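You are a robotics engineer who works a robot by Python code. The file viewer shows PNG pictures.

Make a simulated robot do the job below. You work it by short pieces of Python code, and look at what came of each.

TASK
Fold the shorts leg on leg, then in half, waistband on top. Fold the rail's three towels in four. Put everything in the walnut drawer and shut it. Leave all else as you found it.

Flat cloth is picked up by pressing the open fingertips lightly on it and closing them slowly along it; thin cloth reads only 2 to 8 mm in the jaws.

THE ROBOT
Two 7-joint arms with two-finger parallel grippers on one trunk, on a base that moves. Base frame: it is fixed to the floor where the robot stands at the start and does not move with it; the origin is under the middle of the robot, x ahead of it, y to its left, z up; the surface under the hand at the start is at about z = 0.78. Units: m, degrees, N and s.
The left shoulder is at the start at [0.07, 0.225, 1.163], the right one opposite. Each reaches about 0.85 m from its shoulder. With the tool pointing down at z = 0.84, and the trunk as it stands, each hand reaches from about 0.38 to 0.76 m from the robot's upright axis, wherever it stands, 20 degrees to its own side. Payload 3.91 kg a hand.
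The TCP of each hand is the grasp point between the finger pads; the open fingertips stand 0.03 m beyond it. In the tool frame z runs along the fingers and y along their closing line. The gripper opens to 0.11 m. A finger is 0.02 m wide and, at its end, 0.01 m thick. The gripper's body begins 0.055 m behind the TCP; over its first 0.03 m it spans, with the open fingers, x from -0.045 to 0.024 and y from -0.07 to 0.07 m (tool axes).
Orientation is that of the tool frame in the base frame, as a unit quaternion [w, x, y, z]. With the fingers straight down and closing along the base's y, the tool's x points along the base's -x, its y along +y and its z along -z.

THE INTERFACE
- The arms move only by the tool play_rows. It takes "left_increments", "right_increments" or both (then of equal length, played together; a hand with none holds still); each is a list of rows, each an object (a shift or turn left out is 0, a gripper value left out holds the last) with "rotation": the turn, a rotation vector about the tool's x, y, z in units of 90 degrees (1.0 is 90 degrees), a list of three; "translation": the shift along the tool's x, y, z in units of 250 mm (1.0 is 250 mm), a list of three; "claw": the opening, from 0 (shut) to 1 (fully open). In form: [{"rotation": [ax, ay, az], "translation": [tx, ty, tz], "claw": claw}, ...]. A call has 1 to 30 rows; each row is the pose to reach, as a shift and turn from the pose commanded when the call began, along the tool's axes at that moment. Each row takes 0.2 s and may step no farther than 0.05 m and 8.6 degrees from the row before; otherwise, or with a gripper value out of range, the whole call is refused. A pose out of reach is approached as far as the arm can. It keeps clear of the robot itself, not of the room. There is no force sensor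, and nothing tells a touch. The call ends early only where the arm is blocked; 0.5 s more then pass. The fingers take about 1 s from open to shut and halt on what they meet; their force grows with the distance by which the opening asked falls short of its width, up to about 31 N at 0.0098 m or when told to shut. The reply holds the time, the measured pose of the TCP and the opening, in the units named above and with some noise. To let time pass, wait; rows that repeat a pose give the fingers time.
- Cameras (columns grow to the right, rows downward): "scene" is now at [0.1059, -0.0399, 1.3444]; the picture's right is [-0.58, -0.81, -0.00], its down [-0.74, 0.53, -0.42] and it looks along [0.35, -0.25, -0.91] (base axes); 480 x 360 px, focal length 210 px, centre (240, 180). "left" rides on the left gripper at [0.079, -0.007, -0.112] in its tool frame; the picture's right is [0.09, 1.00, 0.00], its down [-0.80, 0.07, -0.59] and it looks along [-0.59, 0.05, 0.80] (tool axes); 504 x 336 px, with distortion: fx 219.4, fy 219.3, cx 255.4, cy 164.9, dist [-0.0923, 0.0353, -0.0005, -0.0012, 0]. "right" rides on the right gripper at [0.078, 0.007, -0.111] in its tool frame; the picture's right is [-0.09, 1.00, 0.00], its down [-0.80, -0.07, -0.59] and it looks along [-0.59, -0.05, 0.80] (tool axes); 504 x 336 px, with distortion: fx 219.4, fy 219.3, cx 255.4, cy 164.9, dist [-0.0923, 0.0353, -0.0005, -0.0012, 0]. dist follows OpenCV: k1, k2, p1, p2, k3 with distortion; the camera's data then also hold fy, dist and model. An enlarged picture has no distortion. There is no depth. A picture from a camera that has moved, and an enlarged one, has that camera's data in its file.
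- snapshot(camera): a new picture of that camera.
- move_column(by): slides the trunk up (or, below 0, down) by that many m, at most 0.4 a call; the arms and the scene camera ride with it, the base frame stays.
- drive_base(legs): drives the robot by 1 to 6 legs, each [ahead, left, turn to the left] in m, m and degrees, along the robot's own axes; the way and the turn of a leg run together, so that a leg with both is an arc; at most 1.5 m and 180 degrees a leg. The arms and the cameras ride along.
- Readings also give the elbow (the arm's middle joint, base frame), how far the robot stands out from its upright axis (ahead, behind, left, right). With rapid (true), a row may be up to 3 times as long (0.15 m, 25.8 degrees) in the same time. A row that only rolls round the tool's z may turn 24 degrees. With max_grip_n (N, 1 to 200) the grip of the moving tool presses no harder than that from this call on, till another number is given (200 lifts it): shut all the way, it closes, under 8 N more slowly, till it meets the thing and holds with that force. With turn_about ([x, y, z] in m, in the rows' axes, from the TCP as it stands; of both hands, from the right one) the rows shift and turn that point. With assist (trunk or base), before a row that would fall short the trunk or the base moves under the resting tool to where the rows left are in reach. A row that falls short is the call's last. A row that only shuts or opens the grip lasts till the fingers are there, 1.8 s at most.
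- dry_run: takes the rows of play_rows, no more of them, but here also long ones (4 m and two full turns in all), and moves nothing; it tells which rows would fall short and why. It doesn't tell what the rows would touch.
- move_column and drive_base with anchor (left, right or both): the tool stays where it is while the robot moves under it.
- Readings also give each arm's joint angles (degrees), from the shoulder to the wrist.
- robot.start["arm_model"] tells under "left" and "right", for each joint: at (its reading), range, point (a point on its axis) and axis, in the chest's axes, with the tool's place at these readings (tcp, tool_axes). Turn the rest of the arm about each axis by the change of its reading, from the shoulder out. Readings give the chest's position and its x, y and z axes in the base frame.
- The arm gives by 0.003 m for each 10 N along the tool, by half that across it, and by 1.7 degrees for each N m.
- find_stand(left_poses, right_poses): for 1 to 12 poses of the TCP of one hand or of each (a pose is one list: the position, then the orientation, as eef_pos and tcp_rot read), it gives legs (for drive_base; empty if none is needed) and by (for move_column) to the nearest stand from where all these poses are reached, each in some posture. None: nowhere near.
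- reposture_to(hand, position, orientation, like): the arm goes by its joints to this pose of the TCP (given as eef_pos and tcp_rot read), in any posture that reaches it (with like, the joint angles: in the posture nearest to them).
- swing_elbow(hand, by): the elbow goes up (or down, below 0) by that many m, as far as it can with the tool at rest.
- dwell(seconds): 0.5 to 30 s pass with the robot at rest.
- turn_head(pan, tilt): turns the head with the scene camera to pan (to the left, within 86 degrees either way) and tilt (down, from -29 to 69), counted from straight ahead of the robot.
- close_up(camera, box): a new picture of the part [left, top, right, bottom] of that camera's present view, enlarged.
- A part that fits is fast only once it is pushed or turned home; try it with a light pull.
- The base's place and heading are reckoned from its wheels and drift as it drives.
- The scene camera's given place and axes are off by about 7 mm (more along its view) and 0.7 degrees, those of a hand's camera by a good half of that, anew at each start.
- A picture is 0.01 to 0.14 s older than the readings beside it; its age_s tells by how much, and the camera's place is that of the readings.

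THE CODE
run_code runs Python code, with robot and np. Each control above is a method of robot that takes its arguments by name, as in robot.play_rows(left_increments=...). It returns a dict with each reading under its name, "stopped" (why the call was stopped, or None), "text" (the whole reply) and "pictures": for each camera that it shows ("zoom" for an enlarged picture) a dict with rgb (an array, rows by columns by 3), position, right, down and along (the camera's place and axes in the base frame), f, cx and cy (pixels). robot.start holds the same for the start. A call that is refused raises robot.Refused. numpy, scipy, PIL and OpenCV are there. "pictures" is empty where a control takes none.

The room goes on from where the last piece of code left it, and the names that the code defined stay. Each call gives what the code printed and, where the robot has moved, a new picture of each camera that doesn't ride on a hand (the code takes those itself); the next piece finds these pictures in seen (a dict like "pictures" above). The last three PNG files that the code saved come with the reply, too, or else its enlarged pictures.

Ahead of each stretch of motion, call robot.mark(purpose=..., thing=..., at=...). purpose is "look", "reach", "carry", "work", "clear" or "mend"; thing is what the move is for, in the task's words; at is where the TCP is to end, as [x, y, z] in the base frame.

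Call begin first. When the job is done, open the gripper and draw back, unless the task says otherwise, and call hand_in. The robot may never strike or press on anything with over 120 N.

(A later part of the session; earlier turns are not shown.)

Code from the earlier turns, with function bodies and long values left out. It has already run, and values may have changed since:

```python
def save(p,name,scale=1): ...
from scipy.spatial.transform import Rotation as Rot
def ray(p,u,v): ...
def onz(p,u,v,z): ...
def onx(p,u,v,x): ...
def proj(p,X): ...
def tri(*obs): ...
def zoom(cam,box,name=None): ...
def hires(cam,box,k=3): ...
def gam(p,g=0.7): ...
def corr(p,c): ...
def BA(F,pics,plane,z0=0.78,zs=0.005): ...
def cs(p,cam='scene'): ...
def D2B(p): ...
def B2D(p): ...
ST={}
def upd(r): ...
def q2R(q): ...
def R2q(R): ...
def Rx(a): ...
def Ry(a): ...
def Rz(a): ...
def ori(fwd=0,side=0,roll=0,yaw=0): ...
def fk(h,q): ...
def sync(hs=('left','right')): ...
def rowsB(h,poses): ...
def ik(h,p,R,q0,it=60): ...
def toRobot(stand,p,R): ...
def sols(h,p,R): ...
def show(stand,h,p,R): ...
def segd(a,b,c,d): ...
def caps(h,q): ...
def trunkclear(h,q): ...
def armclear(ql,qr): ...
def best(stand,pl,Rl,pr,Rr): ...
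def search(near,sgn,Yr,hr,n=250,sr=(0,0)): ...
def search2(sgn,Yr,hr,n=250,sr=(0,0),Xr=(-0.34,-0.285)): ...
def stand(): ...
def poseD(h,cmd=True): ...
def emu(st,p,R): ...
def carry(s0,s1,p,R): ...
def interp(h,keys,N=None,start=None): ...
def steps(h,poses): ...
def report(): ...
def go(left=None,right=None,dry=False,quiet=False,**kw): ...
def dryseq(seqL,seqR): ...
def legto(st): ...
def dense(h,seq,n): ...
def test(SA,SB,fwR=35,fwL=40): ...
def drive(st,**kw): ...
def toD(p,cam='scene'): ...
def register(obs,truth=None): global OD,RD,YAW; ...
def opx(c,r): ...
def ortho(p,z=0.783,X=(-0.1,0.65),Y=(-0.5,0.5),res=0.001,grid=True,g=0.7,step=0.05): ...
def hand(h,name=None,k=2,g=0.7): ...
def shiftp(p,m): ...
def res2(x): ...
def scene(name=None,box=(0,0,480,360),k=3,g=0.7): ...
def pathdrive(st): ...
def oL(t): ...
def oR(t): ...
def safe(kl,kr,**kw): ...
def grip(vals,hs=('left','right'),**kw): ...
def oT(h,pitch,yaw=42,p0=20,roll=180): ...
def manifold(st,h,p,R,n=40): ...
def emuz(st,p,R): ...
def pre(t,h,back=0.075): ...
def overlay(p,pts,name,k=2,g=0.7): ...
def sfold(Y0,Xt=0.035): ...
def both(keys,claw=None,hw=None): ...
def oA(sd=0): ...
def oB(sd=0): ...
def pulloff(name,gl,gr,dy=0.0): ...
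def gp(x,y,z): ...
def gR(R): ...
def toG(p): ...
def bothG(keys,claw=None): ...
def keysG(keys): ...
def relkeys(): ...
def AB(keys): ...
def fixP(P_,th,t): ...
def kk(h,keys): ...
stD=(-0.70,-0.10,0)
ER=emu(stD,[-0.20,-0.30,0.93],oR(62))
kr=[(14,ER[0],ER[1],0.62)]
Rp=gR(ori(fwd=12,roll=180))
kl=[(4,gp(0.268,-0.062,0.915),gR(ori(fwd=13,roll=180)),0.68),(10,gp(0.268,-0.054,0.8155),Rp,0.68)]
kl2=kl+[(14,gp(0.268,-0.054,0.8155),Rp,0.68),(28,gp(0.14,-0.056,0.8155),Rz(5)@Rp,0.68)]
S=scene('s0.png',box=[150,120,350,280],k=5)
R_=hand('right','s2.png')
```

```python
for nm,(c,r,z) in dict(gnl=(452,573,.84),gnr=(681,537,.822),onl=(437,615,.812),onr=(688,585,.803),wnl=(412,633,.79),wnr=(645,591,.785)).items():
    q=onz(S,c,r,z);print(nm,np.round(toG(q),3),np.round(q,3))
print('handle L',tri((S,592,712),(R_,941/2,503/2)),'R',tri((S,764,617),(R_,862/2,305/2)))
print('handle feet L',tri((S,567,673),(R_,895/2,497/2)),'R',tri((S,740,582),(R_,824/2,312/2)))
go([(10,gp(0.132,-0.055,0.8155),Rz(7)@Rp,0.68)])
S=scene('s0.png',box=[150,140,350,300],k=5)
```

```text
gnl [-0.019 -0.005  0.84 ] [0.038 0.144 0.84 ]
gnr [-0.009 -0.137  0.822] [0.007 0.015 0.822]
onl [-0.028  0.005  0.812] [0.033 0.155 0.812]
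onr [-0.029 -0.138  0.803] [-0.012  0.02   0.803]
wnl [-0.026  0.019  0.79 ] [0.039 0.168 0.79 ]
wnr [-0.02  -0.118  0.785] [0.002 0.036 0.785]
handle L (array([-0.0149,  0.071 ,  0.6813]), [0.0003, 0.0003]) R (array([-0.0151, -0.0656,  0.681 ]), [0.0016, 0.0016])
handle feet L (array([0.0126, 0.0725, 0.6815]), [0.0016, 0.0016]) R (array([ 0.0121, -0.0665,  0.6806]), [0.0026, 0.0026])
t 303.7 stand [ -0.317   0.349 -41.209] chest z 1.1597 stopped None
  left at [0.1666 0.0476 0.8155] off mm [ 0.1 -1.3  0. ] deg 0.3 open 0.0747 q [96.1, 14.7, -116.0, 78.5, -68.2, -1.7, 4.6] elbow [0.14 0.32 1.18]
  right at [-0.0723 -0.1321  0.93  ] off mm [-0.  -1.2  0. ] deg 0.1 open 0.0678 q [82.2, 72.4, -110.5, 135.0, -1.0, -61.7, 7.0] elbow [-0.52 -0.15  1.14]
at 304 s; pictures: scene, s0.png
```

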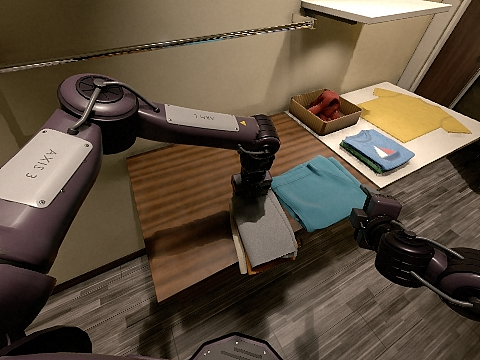

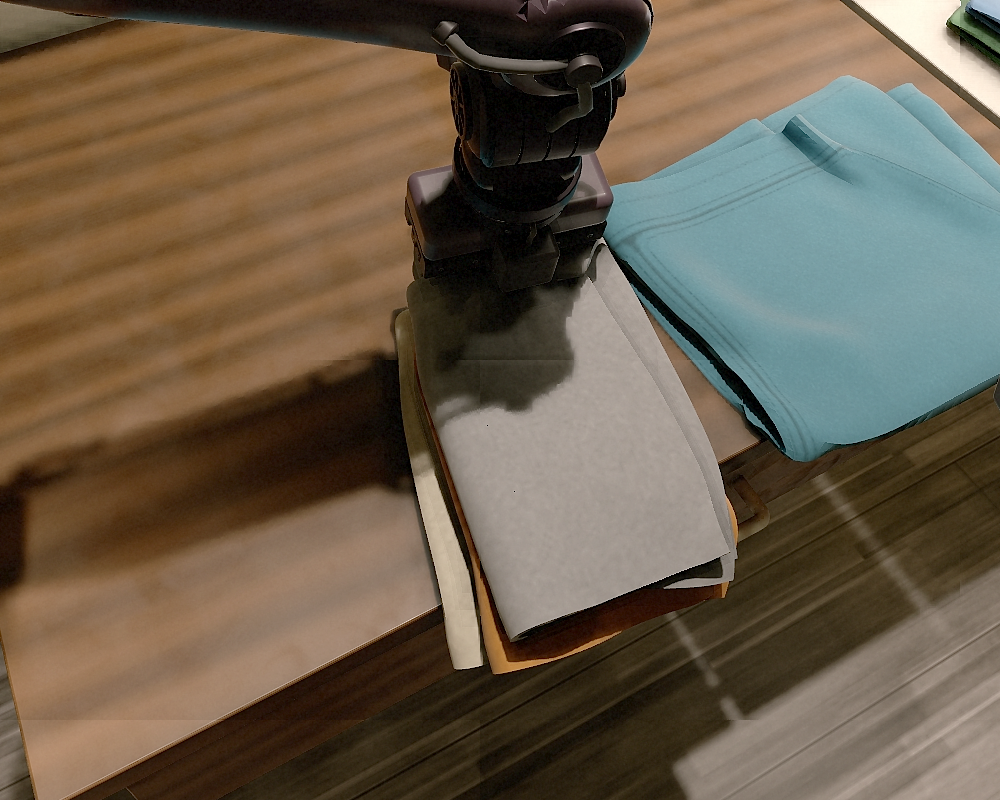

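```python
EL=emu(stD,[-0.22,0.03,0.93],oL(62));print(np.round(EL[0],3),np.degrees(Rot.from_matrix(poseD('left')[1].T@EL[1]).magnitude()))
p,R=poseD('left')
kl=[(2,gp(0.147,-0.055,0.822),None,None),(6,gp(0.145,-0.05,0.92),Rz(7)@gR(ori(fwd=20,roll=190)),None),(19,EL[0],EL[1],0.5)]
robot.mark(purpose='clear',thing='towel pile',at=[float(x) for x in D2B(EL[0])])
go(kl,None,dry=True)
pathdrive(stD)
```

```text
[0.13  0.131 0.93 ] 80.03100599707145
{'left': (0.033, 5.4)} 19
every row is in reach
[ -0.317   0.349 -41.209] [0.1665 0.0489 0.8155] [-0.0722 -0.1308  0.93  ]
[ -0.418   0.283 -32.967] [0.1035 0.0556 0.8155] [-0.107  -0.1566  0.93  ]
[ -0.508   0.204 -24.725] [0.0401 0.0531 0.8155] [-0.1378 -0.187   0.93  ]
[ -0.587   0.112 -16.484] [-0.0222  0.0416  0.8155] [-0.1639 -0.2215  0.93  ]
[-0.651  0.01  -8.242] [-0.0823  0.0212  0.8155] [-0.1848 -0.2595  0.93  ]
[-0.7 -0.1  0. ] [-0.1388 -0.0075  0.8155] [-0.2  -0.3   0.93]
at 304 s; pictures: scene
```

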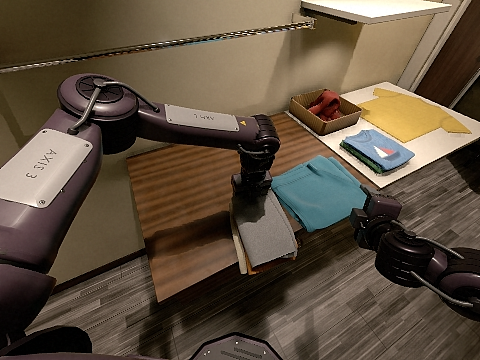

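```python
go(kl,None,quiet=True)
robot.mark(purpose='reach',thing='walnut drawer (handle)',at=[float(x) for x in D2B([-0.02,0,0.681])])
drive(stD)
H=hires('scene',[0,0,480,360],3);S=toD(H);save(gam(H,0.7),'s0.png');save(ortho(S,z=0.78),'s1.png')
L_=hand('left','s2.png')
```

```text
t 312.2 stand [-0.72  -0.1    0.191] chest z 1.159 stopped None
  left at [-0.2326  0.032   0.93  ] off mm [0. 0. 0.] deg 0.0 open 0.055 q [101.3, 37.9, -117.3, 132.1, -70.2, -68.8, 91.3] elbow [-0.4  0.3  1.2]
  right at [-0.2133 -0.299   0.93  ] off mm [0. 0. 0.] deg 0.0 open 0.0678 q [84.9, 72.1, -112.9, 135.0, -2.0, -61.6, 8.6] elbow [-0.53 -0.6   1.14]
at 312 s; pictures: scene, s0.png, s1.png, s2.png
```

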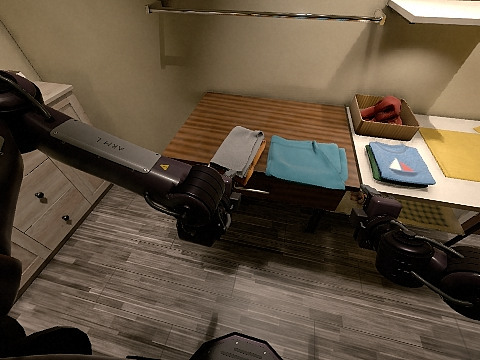

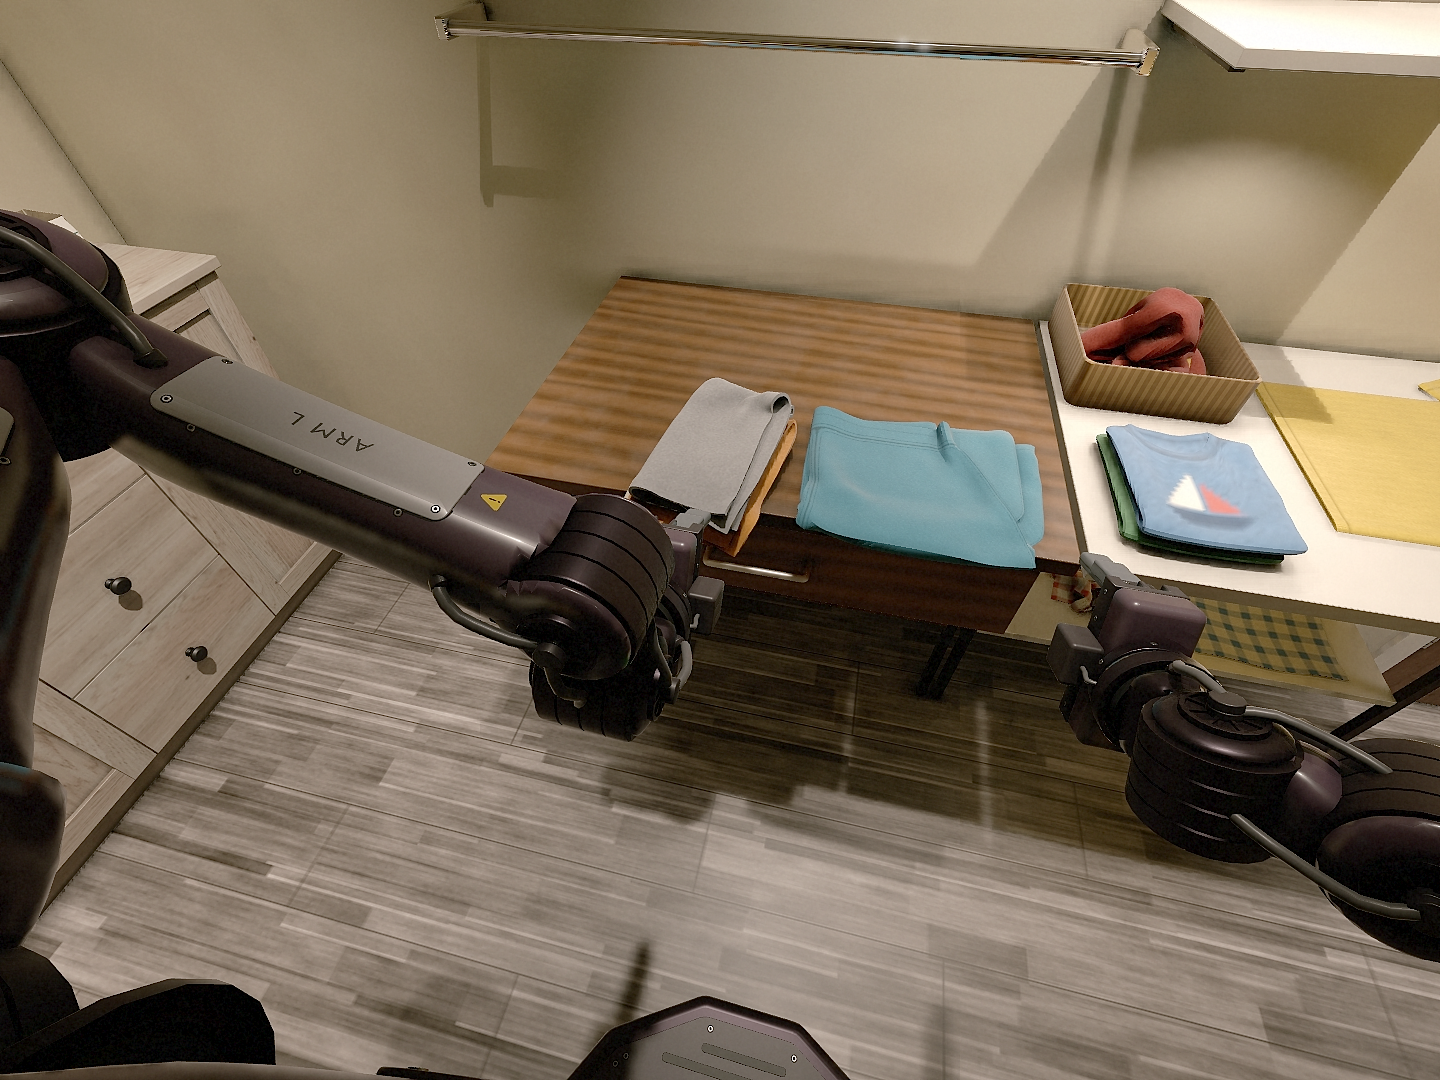

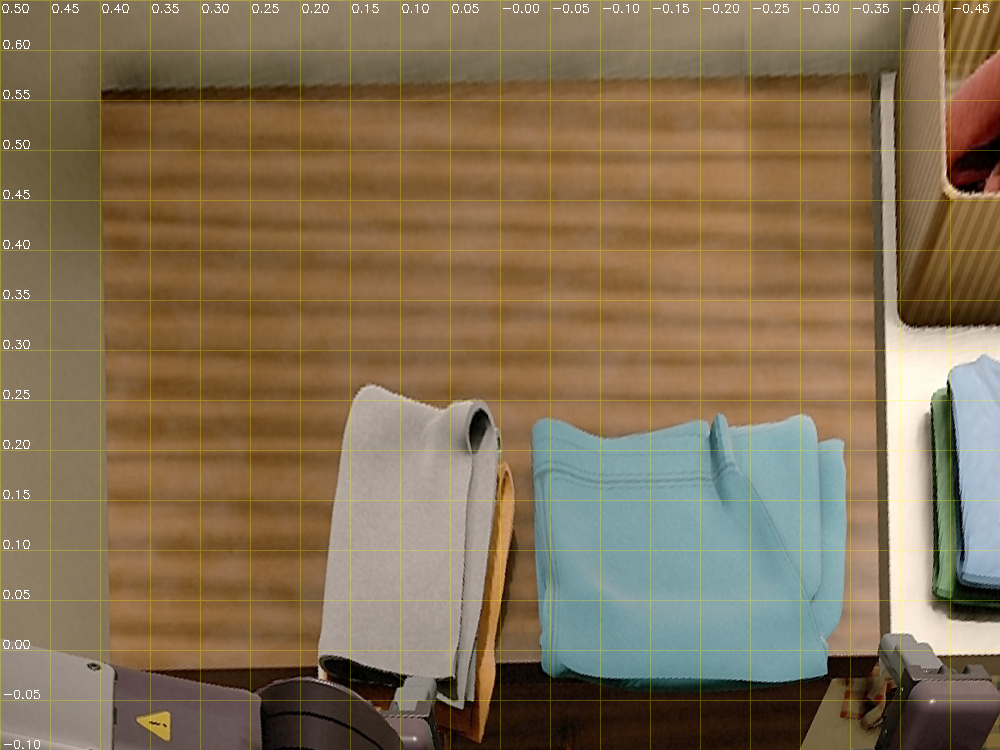

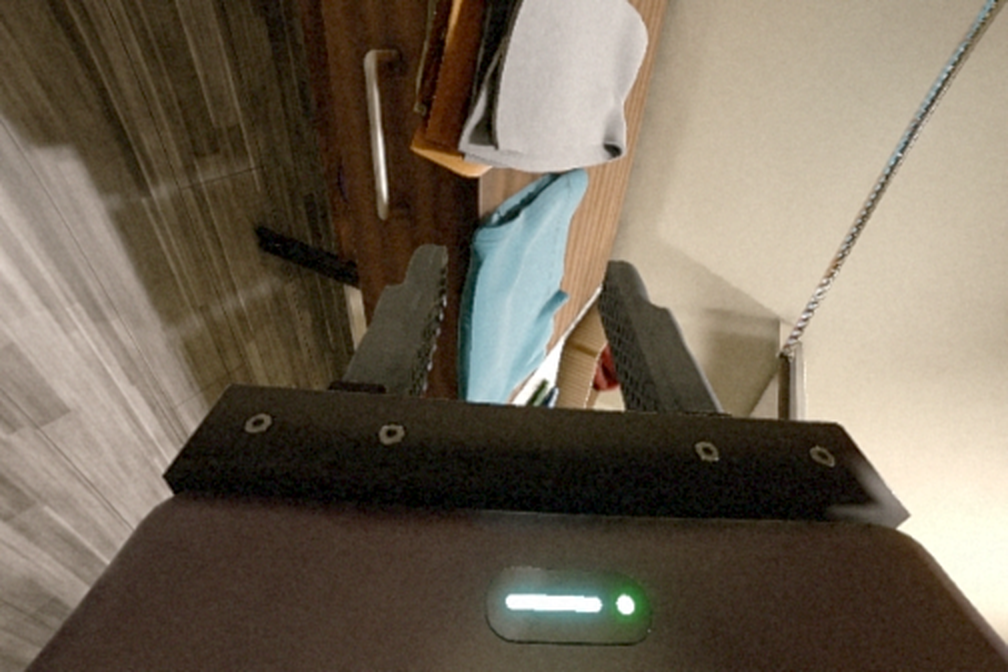

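```python
register(dict(bl=opx(101,91),br=opx(869,73),fr=opx(881,655),fl=opx(110,672)))
S=scene('s0.png',box=[190,110,370,220],k=6,g=0.55)
L_=hand('left','s1.png',g=0.55);R_=hand('right','s2.png',g=0.55);report()
```

```text
turn 1.21 shift [-0.0112  0.0037] res [-1.4378  2.7363 -3.19   -1.0927  1.9378 -1.2363  2.69   -0.4073]
t 312.2 stand [-0.711 -0.089 -1.015] chest z 1.159 stopped None
  left at [-0.2208  0.0329  0.93  ] off mm [0. 0. 0.] deg 0.0 open 0.055 q [101.3, 37.9, -117.3, 132.1, -70.2, -68.8, 91.3] elbow [-0.38  0.3   1.2 ]
  right at [-0.2084 -0.2984  0.93  ] off mm [0. 0. 0.] deg 0.0 open 0.0678 q [84.9, 72.1, -112.9, 135.0, -2.0, -61.6, 8.6] elbow [-0.54 -0.6   1.14]
at 312 s; pictures: s0.png, s1.png, s2.png
```

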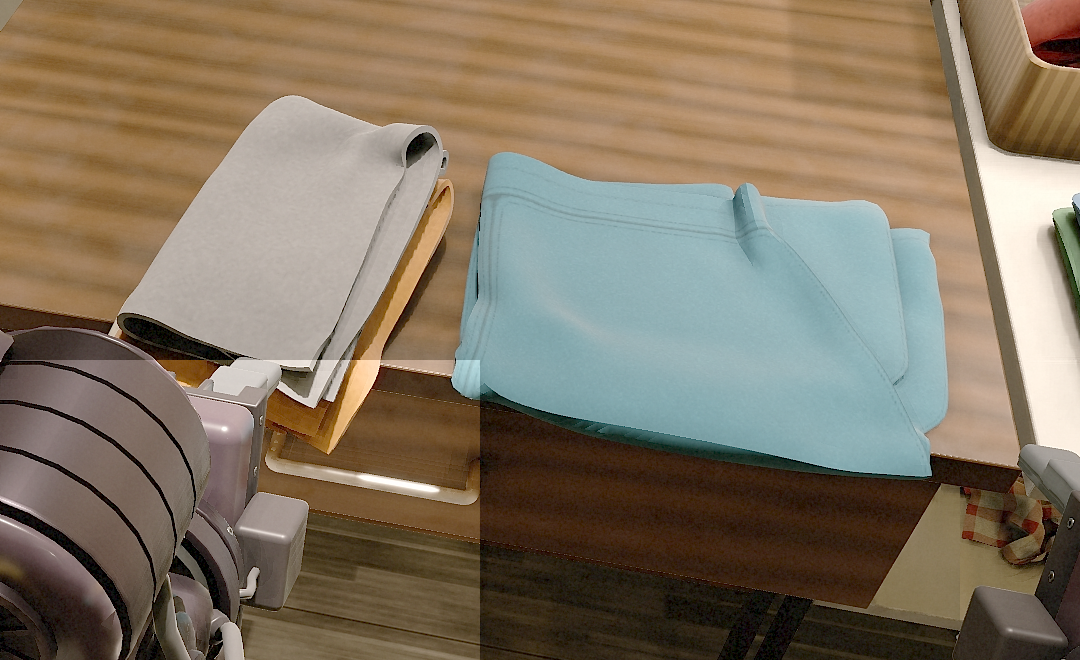

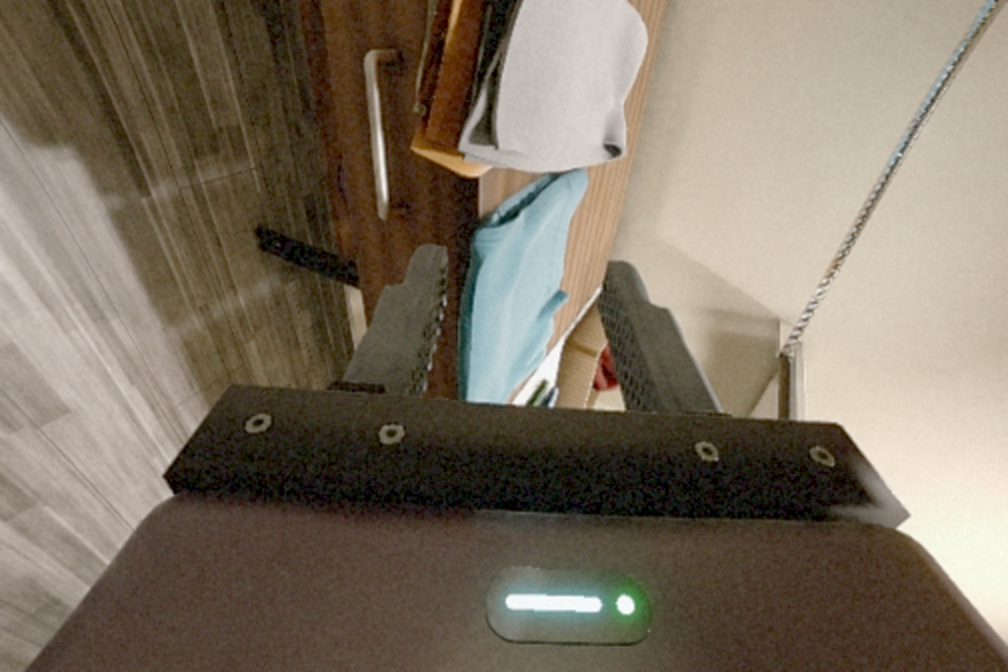

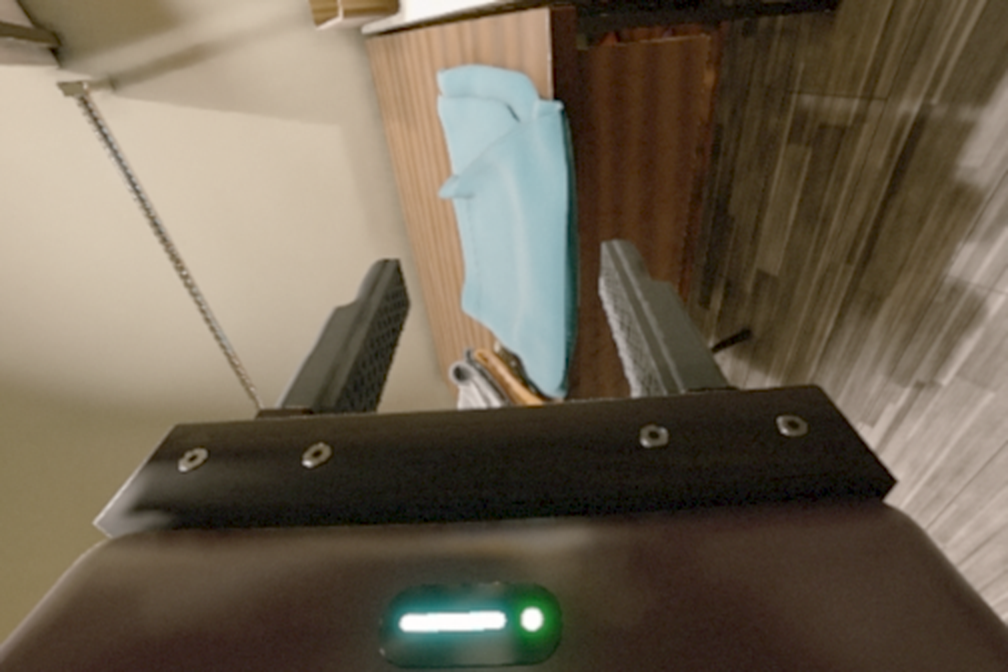

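```python
print('handle L',tri((S,271,464),(L_,371/2,58/2)))
print('handle R',tri((S,472,499),(L_,383/2,213/2)))
print('orange corner',tri((S,330,453),(L_,412/2,149/2)))
print('grey corner',tri((S,314,407),(L_,459/2,149/2)))
print('grey top corner',tri((S,313,371),(L_,497/2,144/2)))
print('drawer br',tri((S,867,607),(R_,714/2,34/2)))
print('table fr',tri((S,1021,466),(R_,550/2,7/2)))
print('shorts corner R',tri((S,931,474),(R_,563/2,103/2)))
z1=robot.close_up(camera='left',box=[170,0,290,100])['pictures']['zoom'];save(gam(z1,0.5),'s0.png',2)
```

```text
handle L (array([-0.0148,  0.0708,  0.6802]), [0.0007, 0.0007])
handle R (array([-0.006 , -0.0696,  0.6691]), [0.0005, 0.0005])
orange corner (array([-0.0596,  0.0208,  0.7555]), [0.0003, 0.0003])
grey corner (array([-0.0647,  0.0302,  0.8006]), [0.0001, 0.0001])
grey top corner (array([-0.0542,  0.0342,  0.8221]), [0.002, 0.002])
drawer br (array([ 0.0169, -0.3566,  0.5915]), [0.0032, 0.0032])
table fr (array([ 0.0057, -0.3859,  0.7724]), [0.0013, 0.0013])
shorts corner R (array([-0.0255, -0.3269,  0.7854]), [0.0015, 0.0015])
at 312 s; pictures: s0.png
```

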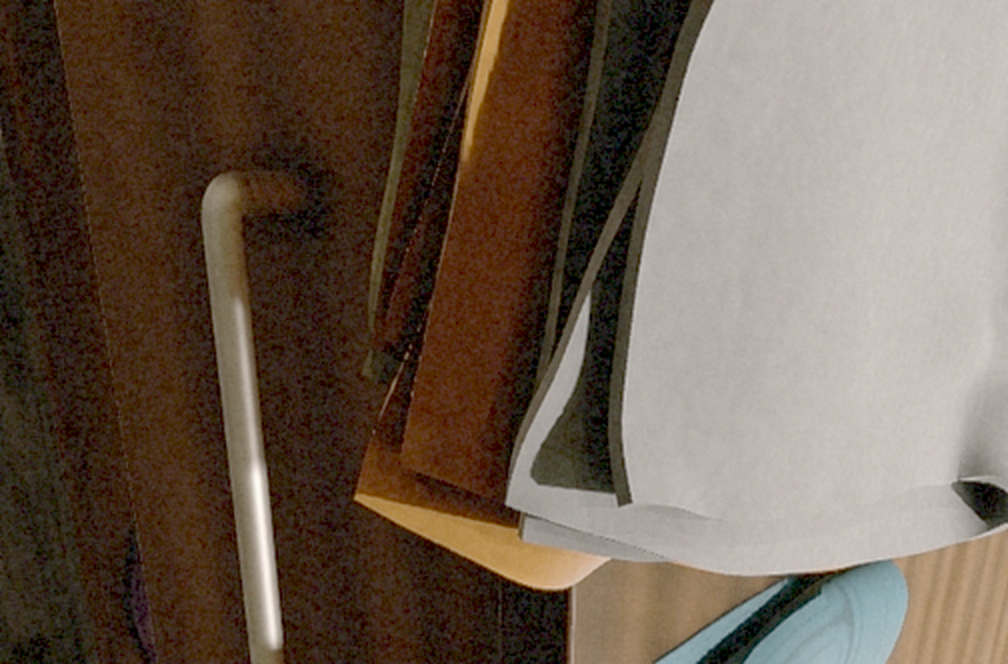

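```python
yh=-0.012
kl=[(10,[-0.14,yh+0.01,0.73],oL(80),0.42),(14,[-0.075,yh,0.685],oL(86),0.42),(18,[-0.019,yh,0.681],oL(86),0.42)]
go(kl+[(28,[-0.2,yh,0.681],oL(86),0.42),(38,[-0.38,yh,0.681],oL(86),0.42)],None,dry=True);
go(kl+[(28,[-0.2,yh,0.681],oL(80),0.42),(38,[-0.38,yh,0.681],oL(65),0.42)],None,dry=True);
```

```text
{'left': (0.026, 1.8)} 38
left hand would fall short: row 6, 7, 8, 9, 10, 11, 12, 13, 14, 15, 16, 17, 18, 19, 20, 21, 22, 28, 29, 30 (row 6: joint 3 at its end (1 is at the shoulder); short by 0.007 m and 0.0 degrees; another posture of the arm reaches the last pose; with assist the robot looks for a place from which the rows are in reach)
{'left': (0.026, 1.8)} 38
left hand would fall short: row 6, 7, 8, 9, 10, 11, 12, 13, 14, 15, 16, 17, 18, 19, 20, 21, 22, 23 (row 6: joint 3 at its end (1 is at the shoulder); short by 0.007 m and 0.0 degrees; another posture of the arm reaches the last pose; with assist the robot looks for a place from which the rows are in reach)
at 312 s; pictures: scene
```

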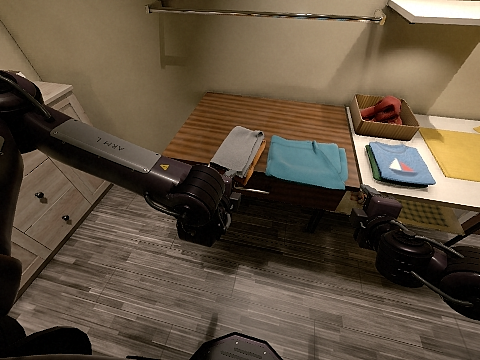

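```python
for dz in (0.08,0.14,0.2):
    up=np.array([0,0,dz])
    k_=[(8,np.array([-0.14,yh+0.01,0.70])+up,oL(80),0.42),(12,np.array([-0.075,yh,0.685])+up,oL(86),0.42),(16,np.array([-0.019,yh,0.681])+up,oL(86),0.42),(23,np.array([-0.2,yh,0.681])+up,oL(80),0.42),(30,np.array([-0.38,yh,0.681])+up,oL(70),0.42)]
    print(dz);go(k_,None,dry=True)
manifold((-0.711,-0.089,-1,1.05),'left',[-0.019,yh,0.681],oL(86))
manifold((-0.711,-0.089,-1,1.05),'left',[-0.221,0.033,0.82],oL(62))
manifold((-0.711,-0.089,-1,1.05),'left',[-0.36,yh,0.681],oL(75))
```

```text
0.08
{'left': (0.034, 2.2)} 30
left hand would fall short: row 7, 8, 9, 10, 11, 12, 13, 14, 15, 16, 17, 18, 19, 20, 21 (row 7: joint 3 at its end (1 is at the shoulder); short by 0.012 m and 1.0 degrees; another posture of the arm reaches the last pose; with assist the robot looks for a place from which the rows are in reach)
0.14
{'left': (0.034, 2.2)} 30
left hand would fall short: row 10, 11, 12, 13, 14, 15, 16, 17, 18, 19, 20 (row 10: joint 3 at its end (1 is at the shoulder); short by 0.015 m and 1.0 degrees; another posture of the arm reaches the last pose; with assist the robot looks for a place from which the rows are in reach)
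0.2
{'left': (0.034, 2.2)} 30
left hand would fall short: row 12, 13, 14, 15, 29, 30 (row 12: joint 3 at its end (1 is at the shoulder); short by 0.009 m and 1.0 degrees; the last pose is in reach with the trunk moved by 0.05 m; with assist the robot looks for a place from which the rows are in reach)
left [-0.02 -0.01  0.68]
    [  77.    8. -146.   63.   25.  -64.   34.] elbow [ 0.35  0.26 -0.08] trunk 0.18
    [  61.   15. -120.   58.   47.  -49.   -5.] elbow [ 0.32  0.29 -0.15] trunk 0.17
    [  52.   16. -104.   57.   50.  -39.  -19.] elbow [ 0.3   0.29 -0.18] trunk 0.15
    [ 42.  15. -84.  57.  49. -27. -35.] elbow [ 0.27  0.29 -0.22] trunk 0.13
    [ 31.  11. -62.  59.  45. -14. -51.] elbow [ 0.23  0.27 -0.25] trunk 0.09
    [ 25.   6. -47.  61.  38.  -6. -63.] elbow [ 0.2   0.24 -0.27] trunk 0.06
    [ 17.  -4. -25.  63.  26.   3. -82.] elbow [ 0.17  0.2  -0.28] trunk -0.0
    [  14.  -22.    6.   65.    2.    9. -112.] elbow [ 0.15  0.12 -0.27] trunk -0.04
left [-0.22  0.03  0.82]
    [  86.   46. -102.  130.  -63.  -73.   71.] elbow [ 0.29  0.43 -0.02] trunk 0.13
    [ 58.  54. -97. 132.  41. -75. -35.] elbow [ 0.23  0.46 -0.1 ] trunk 0.09
    [ 77.  52. -96. 131. -45. -75.  48.] elbow [ 0.26  0.45 -0.05] trunk 0.13
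    [ 54.  52. -95. 131.  50. -75. -45.] elbow [ 0.23  0.45 -0.12] trunk 0.08
    [ 72.  56. -94. 132. -27. -76.  29.] elbow [ 0.24  0.46 -0.06] trunk 0.12
    [ 51.  52. -92. 131.  52. -74. -49.] elbow [ 0.22  0.45 -0.13] trunk 0.08
    [ 31.  43. -74. 129.  69. -69. -80.] elbow [ 0.19  0.42 -0.2 ] trunk 0.06
    [ 13.  30. -55. 129.  68. -62. -98.] elbow [ 0.14  0.36 -0.26] trunk 0.04
    [  -4.    9.  -37.  130.   58.  -53. -117.] elbow [ 0.06  0.26 -0.3 ] trunk -0.02
left [-0.36 -0.01  0.68]
    [  78.   10. -146.  120.  -15. -114.   69.] elbow [ 0.35  0.27 -0.08] trunk -0.03
    [ -2.  30. -83. 114.  83. -16. -83.] elbow [ 0.06  0.36 -0.27] trunk -0.04
    [-17.  27. -67. 116.  70.  -8. -87.] elbow [-0.    0.34 -0.27] trunk -0.04
    [-32.  18. -50. 118.  53.  -1. -94.] elbow [-0.07  0.3  -0.25] trunk -0.04
    [ -52.   -8.  -26.  120.   18.    8. -110.] elbow [-0.16  0.18 -0.2 ] trunk -0.04
at 312 s; pictures: scene
```

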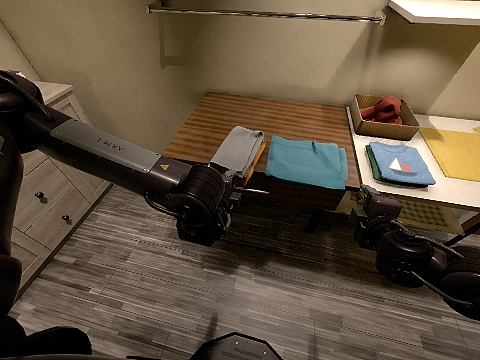

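```python
st=(*stand(),1.07)
tp,tR=np.array([-0.14,yh,0.695]),oL(84)
q1,e=ik('left',*toRobot(st,tp,tR),[35,25,-80,90,50,-25,-45]);print(np.round(q1),e)
q0=np.array(ST['left_joint angles'])
for f_ in np.linspace(0,1,9):
    p,R,pts,ax=fk('left',q0+f_*(q1-q0));print(round(f_,2),np.round(Rz(st[2])@p+[st[0],st[1],st[3]],3),np.round(R[:,2],2),round(trunkclear('left',q0+f_*(q1-q0)),2))
```

```text
[ 28.  24. -83.  83.  64. -28. -54.] 3.4718947306803736e-06
0.0 [-0.233  0.035  0.843] [ 0.89 -0.01 -0.46] 0.11
0.12 [-0.235 -0.02   0.797] [ 0.81 -0.1  -0.58] 0.13
0.25 [-0.234 -0.077  0.768] [ 0.73 -0.23 -0.64] 0.14
0.38 [-0.225 -0.126  0.754] [ 0.7  -0.36 -0.62] 0.15
0.5 [-0.204 -0.157  0.749] [ 0.71 -0.45 -0.54] 0.15
0.62 [-0.176 -0.163  0.747] [ 0.78 -0.47 -0.42] 0.14
0.75 [-0.148 -0.139  0.739] [ 0.87 -0.39 -0.3 ] 0.13
0.88 [-0.132 -0.086  0.721] [ 0.96 -0.22 -0.19] 0.1
1.0 [-0.14  -0.012  0.695] [ 0.99  0.02 -0.1 ] 0.08
at 312 s; pictures: none, as the robot has not moved
```

```python
r=upd(robot.move_column(by=-0.09));sync();report()
r=upd(robot.swing_elbow(hand='left',by=-0.15));sync();report()
kl=[(7,[-0.14,yh+0.01,0.71],oL(80),0.42),(11,[-0.075,yh,0.683],oL(86),0.42),(15,[-0.019,yh,0.681],oL(86),0.42)]
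go(kl+[(22,[-0.2,yh,0.681],oL(82),0.42),(30,[-0.38,yh,0.681],oL(70),0.42)],None,dry=True);
```

```text
t 314.0 stand [-0.711 -0.089 -1.015] chest z 1.0691 stopped None
  left at [-0.2212  0.0334  0.8413] off mm [0. 0. 0.] deg 0.0 open 0.055 q [101.5, 37.9, -117.1, 132.1, -70.6, -68.6, 91.6] elbow [-0.38  0.3   1.11]
  right at [-0.2089 -0.2984  0.8405] off mm [0. 0. 0.] deg 0.0 open 0.0678 q [84.7, 72.2, -112.8, 135.0, -1.7, -61.6, 8.3] elbow [-0.54 -0.6   1.05]
t 316.5 stand [-0.711 -0.089 -1.015] chest z 1.0694 stopped None
  left at [-0.2209  0.0328  0.8402] off mm [0. 0. 0.] deg 0.0 open 0.055 q [64.0, 56.9, -102.6, 134.3, 35.6, -75.0, -28.0] elbow [-0.47  0.37  0.99]
  right at [-0.2088 -0.298   0.8398] off mm [0. 0. 0.] deg 0.0 open 0.0678 q [84.7, 72.1, -112.9, 134.9, -1.4, -61.5, 8.2] elbow [-0.54 -0.6   1.05]
{'left': (0.034, 2.6)} 30
every row is in reach
at 317 s; pictures: scene
```

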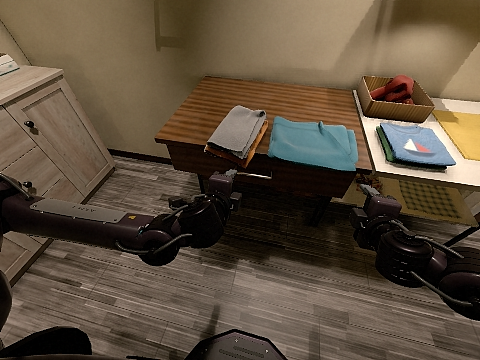

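```python
robot.mark(purpose='reach',thing='walnut drawer (handle)',at=[float(x) for x in D2B([-0.019,yh,0.681])])
go(kl[:2],None)
L_=hand('left','s1.png',g=0.55);S=scene('s0.png',box=[170,90,370,220],k=5,g=0.55)
print(proj(L_,[[-0.015,0.071,0.681],[-0.015,0,0.681],[-0.015,-0.066,0.681]])*2)
```

```text
t 319.8 stand [-0.711 -0.089 -1.015] chest z 1.0686 stopped None
  left at [-0.0734 -0.0118  0.6828] off mm [ 1.6  0.2 -0.2] deg 0.4 open 0.047 q [52.6, 19.4, -115.5, 67.2, 63.8, -47.2, -23.9] elbow [-0.4   0.21  0.89]
  right at [-0.2086 -0.2985  0.8396] off mm [ 0.2 -0.5 -0.2] deg 0.0 open 0.0678 q [84.7, 72.2, -112.7, 135.0, -1.8, -61.6, 8.4] elbow [-0.54 -0.6   1.05]
[[559.5225  13.6906]
 [533.8296 219.9539]
 [517.7454 346.7882]]
at 320 s; pictures: scene, s1.png, s0.png
```

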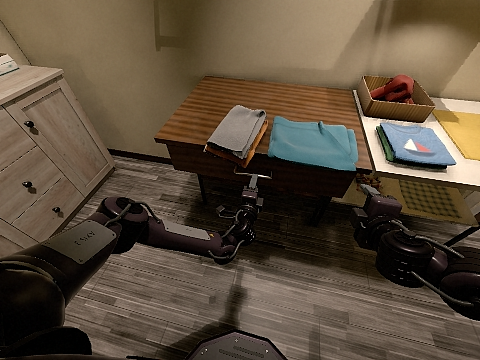

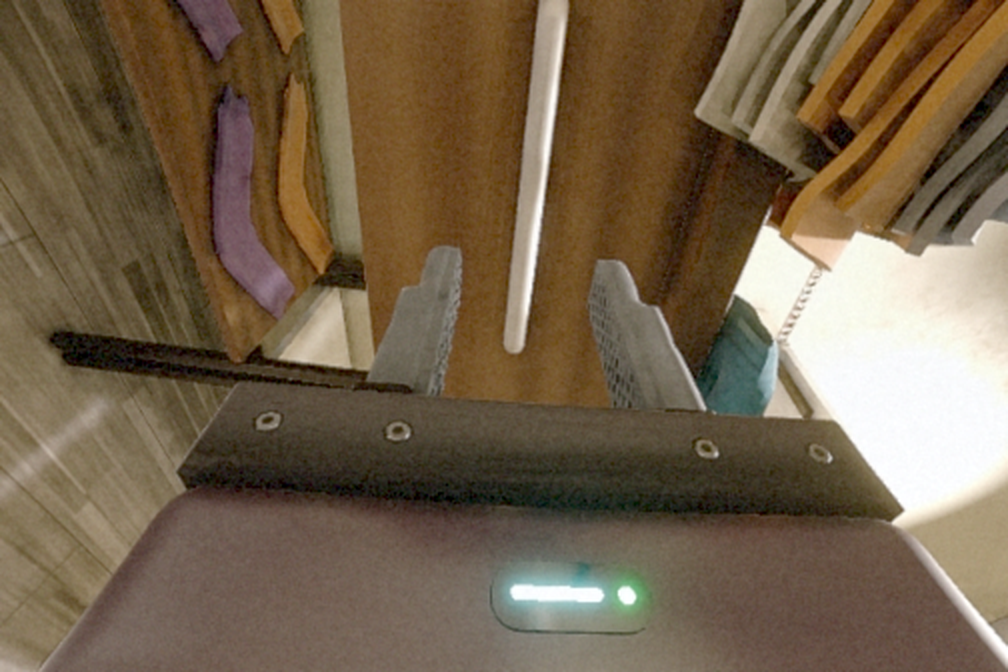

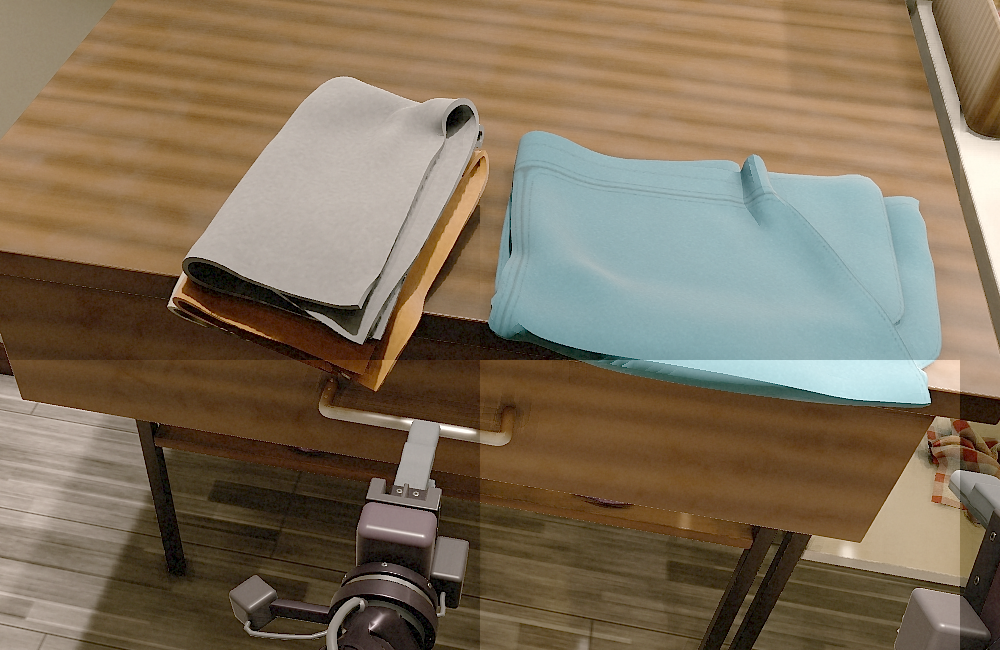

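```python
o,d=ray(L_,697/2,113/2)
for Y_ in (0.035,0.045,0.055): print(np.round(o+d*(Y_-o[1])/d[1],3))
go([(4,[-0.020,yh,0.6805],oL(86),0.36)],None,quiet=True)
grip([0.0],hs=('left',))
robot.mark(purpose='work',thing='walnut drawer (pull open)',at=[float(x) for x in D2B([-0.33,yh,0.681])])
go([(10,[-0.15,yh,0.6805],oL(84),None)],None)
S=scene('s0.png',box=[130,90,400,270],k=4,g=0.55)
```

```text
[0.084 0.035 0.766]
[0.002 0.045 0.739]
[-0.08   0.055  0.712]
t 322.1 stand [-0.711 -0.089 -1.015] chest z 1.0686 stopped None
  left at [-0.0196 -0.0129  0.6794] off mm [ 0.4 -0.9 -1.1] deg 0.4 open 0.0097 q [52.5, 15.4, -109.7, 55.5, 51.9, -41.8, -15.6] elbow [-0.4   0.19  0.88]
  right at [-0.2083 -0.2985  0.8398] off mm [ 0.5 -0.5  0. ] deg 0.0 open 0.0678 q [84.7, 72.2, -112.6, 135.1, -2.0, -61.6, 8.5] elbow [-0.54 -0.6   1.05]
t 324.5 stand [-0.711 -0.089 -1.015] chest z 1.0686 stopped None
  left at [-0.1481 -0.0121  0.6792] off mm [ 1.9 -0.1 -1.3] deg 0.2 open 0.0097 q [47.2, 22.7, -116.2, 79.4, 79.1, -47.0, -40.7] elbow [-0.43  0.23  0.87]
  right at [-0.2081 -0.298   0.8396] off mm [ 0.6 -0.  -0.2] deg 0.0 open 0.0678 q [84.7, 72.2, -112.7, 135.1, -1.9, -61.6, 8.5] elbow [-0.54 -0.6   1.05]
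at 325 s; pictures: scene, s0.png
```

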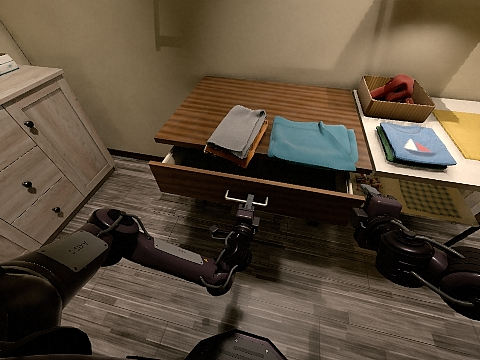

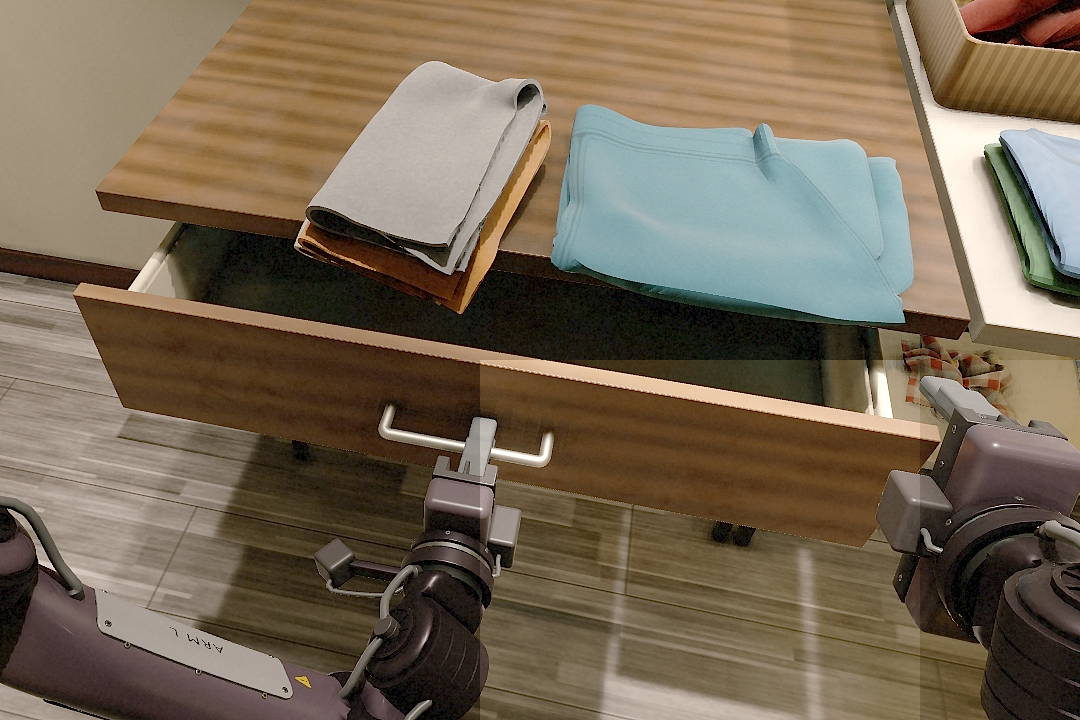

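```python
if safe([(7,[-0.27,yh,0.6805],oL(77),None)],None):
    S=scene('s0.png',box=[120,90,400,300],k=4,g=0.5)
    R_=hand('right','s1.png',g=0.45);L_=hand('left','s2.png',g=0.5)
```

```text
{'left': (0.022, 1.0)} 7
every row is in reach
t 326.8 stand [-0.711 -0.089 -1.015] chest z 1.0686 stopped None
  left at [-0.2682 -0.0115  0.6795] off mm [ 1.8  0.5 -1. ] deg 0.5 open 0.0097 q [19.3, 29.4, -93.9, 100.7, 84.1, -29.5, -69.0] elbow [-0.54  0.26  0.81]
  right at [-0.2084 -0.298   0.8394] off mm [ 0.4  0.  -0.4] deg 0.0 open 0.0678 q [84.6, 72.0, -112.6, 134.9, -2.0, -61.5, 8.6] elbow [-0.54 -0.6   1.05]
at 327 s; pictures: scene, s0.png, s1.png, s2.png
```

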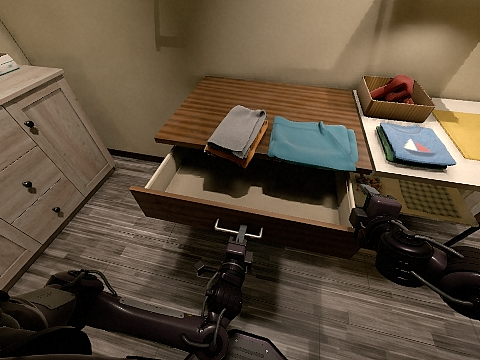

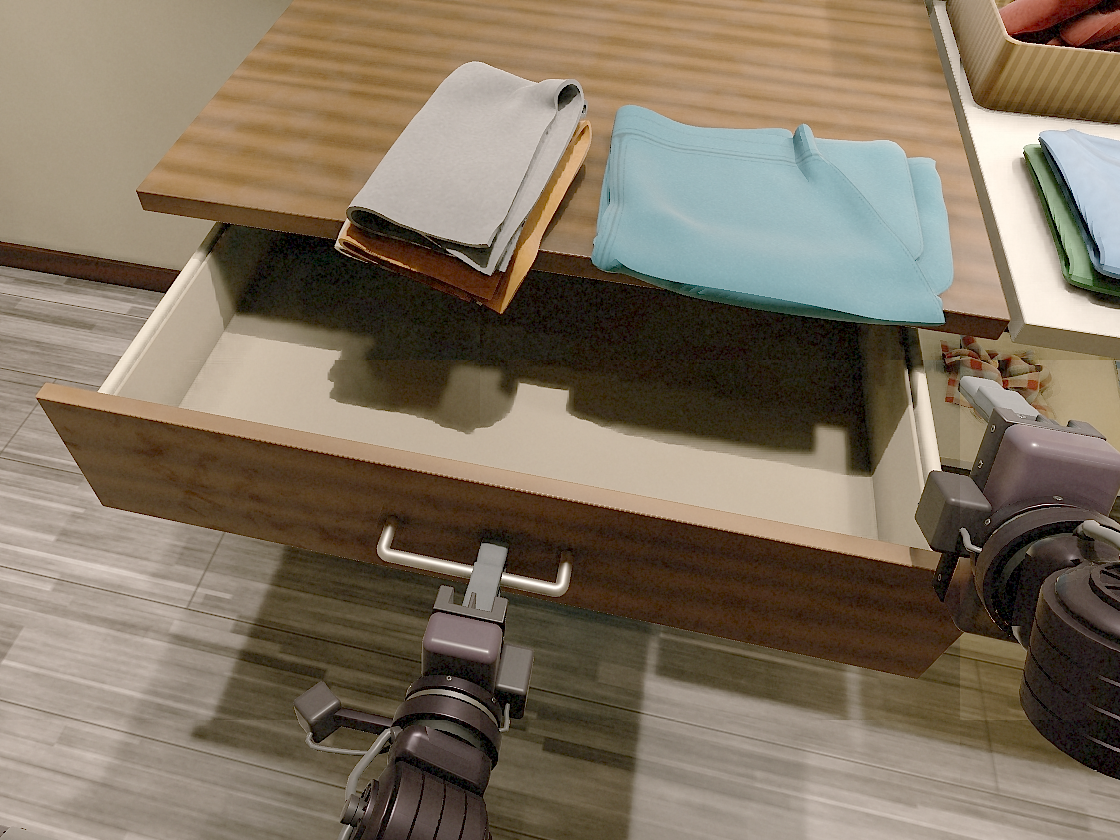

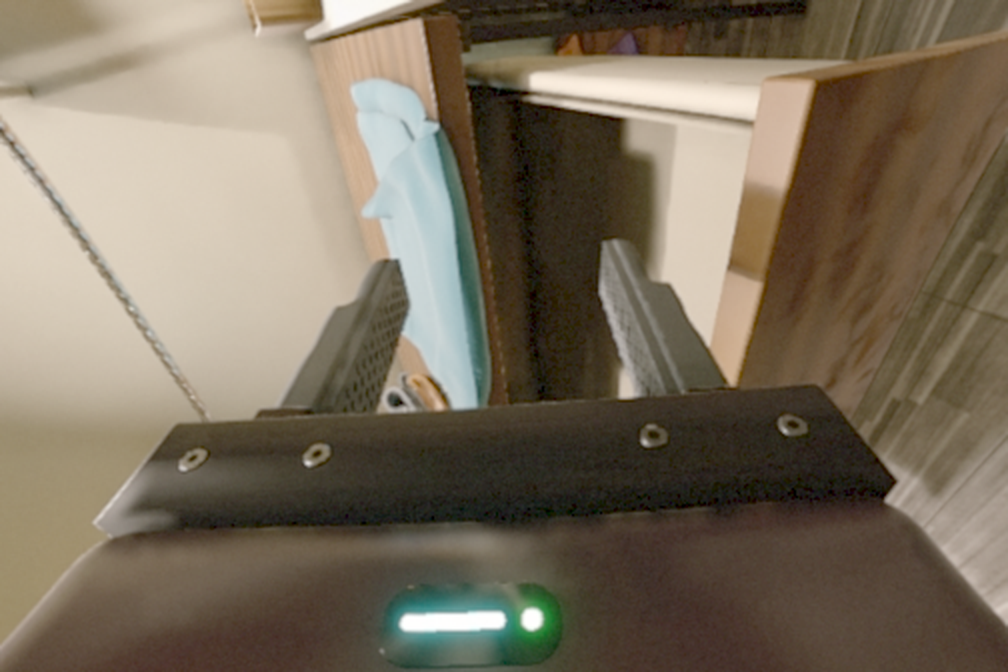

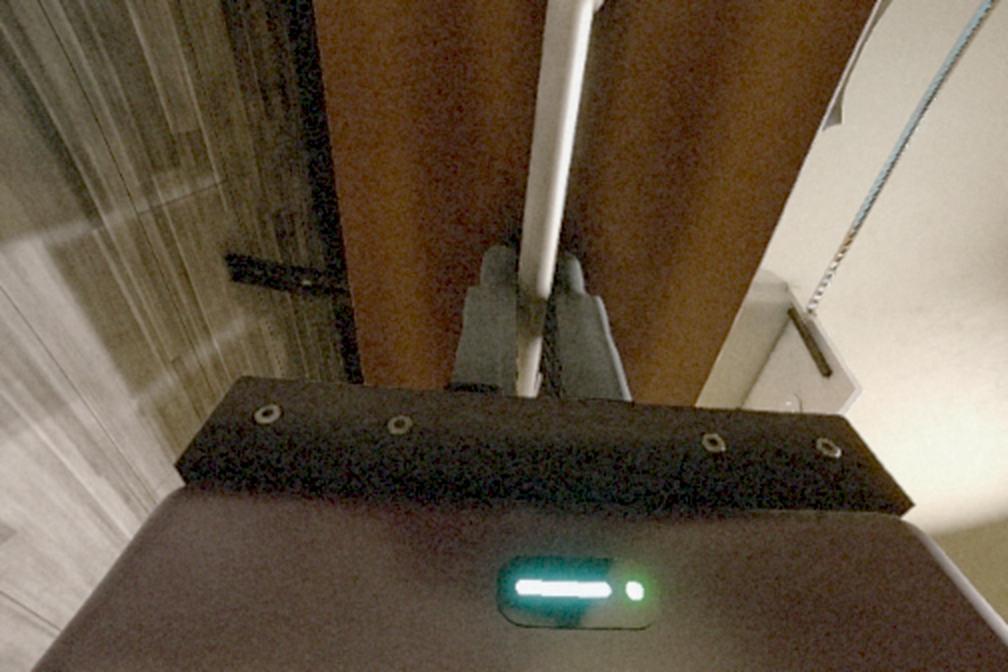

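```python
z1=robot.close_up(camera='right',box=[220,25,400,145])['pictures']['zoom'];save(gam(z1,0.35),'s1.png',2);Z1=toD(z1,'right')
S2=scene('s0.png',box=[160,130,360,220],k=5,g=0.3)
for z in (0.60,0.61,0.62): print(z,np.round(onz(R_,520/2,200/2,z),3),np.round(onz(R_,675/2,126/2,z),3),np.round(onz(S,870,473,z),3),np.round(onz(S,236,312,z),3))
print(tri((R_,675/2,126/2),(S,870,473)))
```

```text
0.6 [ 0.231 -0.166  0.6  ] [-0.044 -0.298  0.6  ] [-0.039 -0.332  0.6  ] [0.029 0.339 0.6  ]
0.61 [ 0.212 -0.174  0.61 ] [-0.053 -0.301  0.61 ] [-0.047 -0.328  0.61 ] [0.02  0.333 0.61 ]
0.62 [ 0.193 -0.181  0.62 ] [-0.063 -0.303  0.62 ] [-0.055 -0.324  0.62 ] [0.011 0.327 0.62 ]
(array([-0.0834, -0.3111,  0.6489]), [0.0047, 0.0047])
at 327 s; pictures: s1.png, s0.png
```

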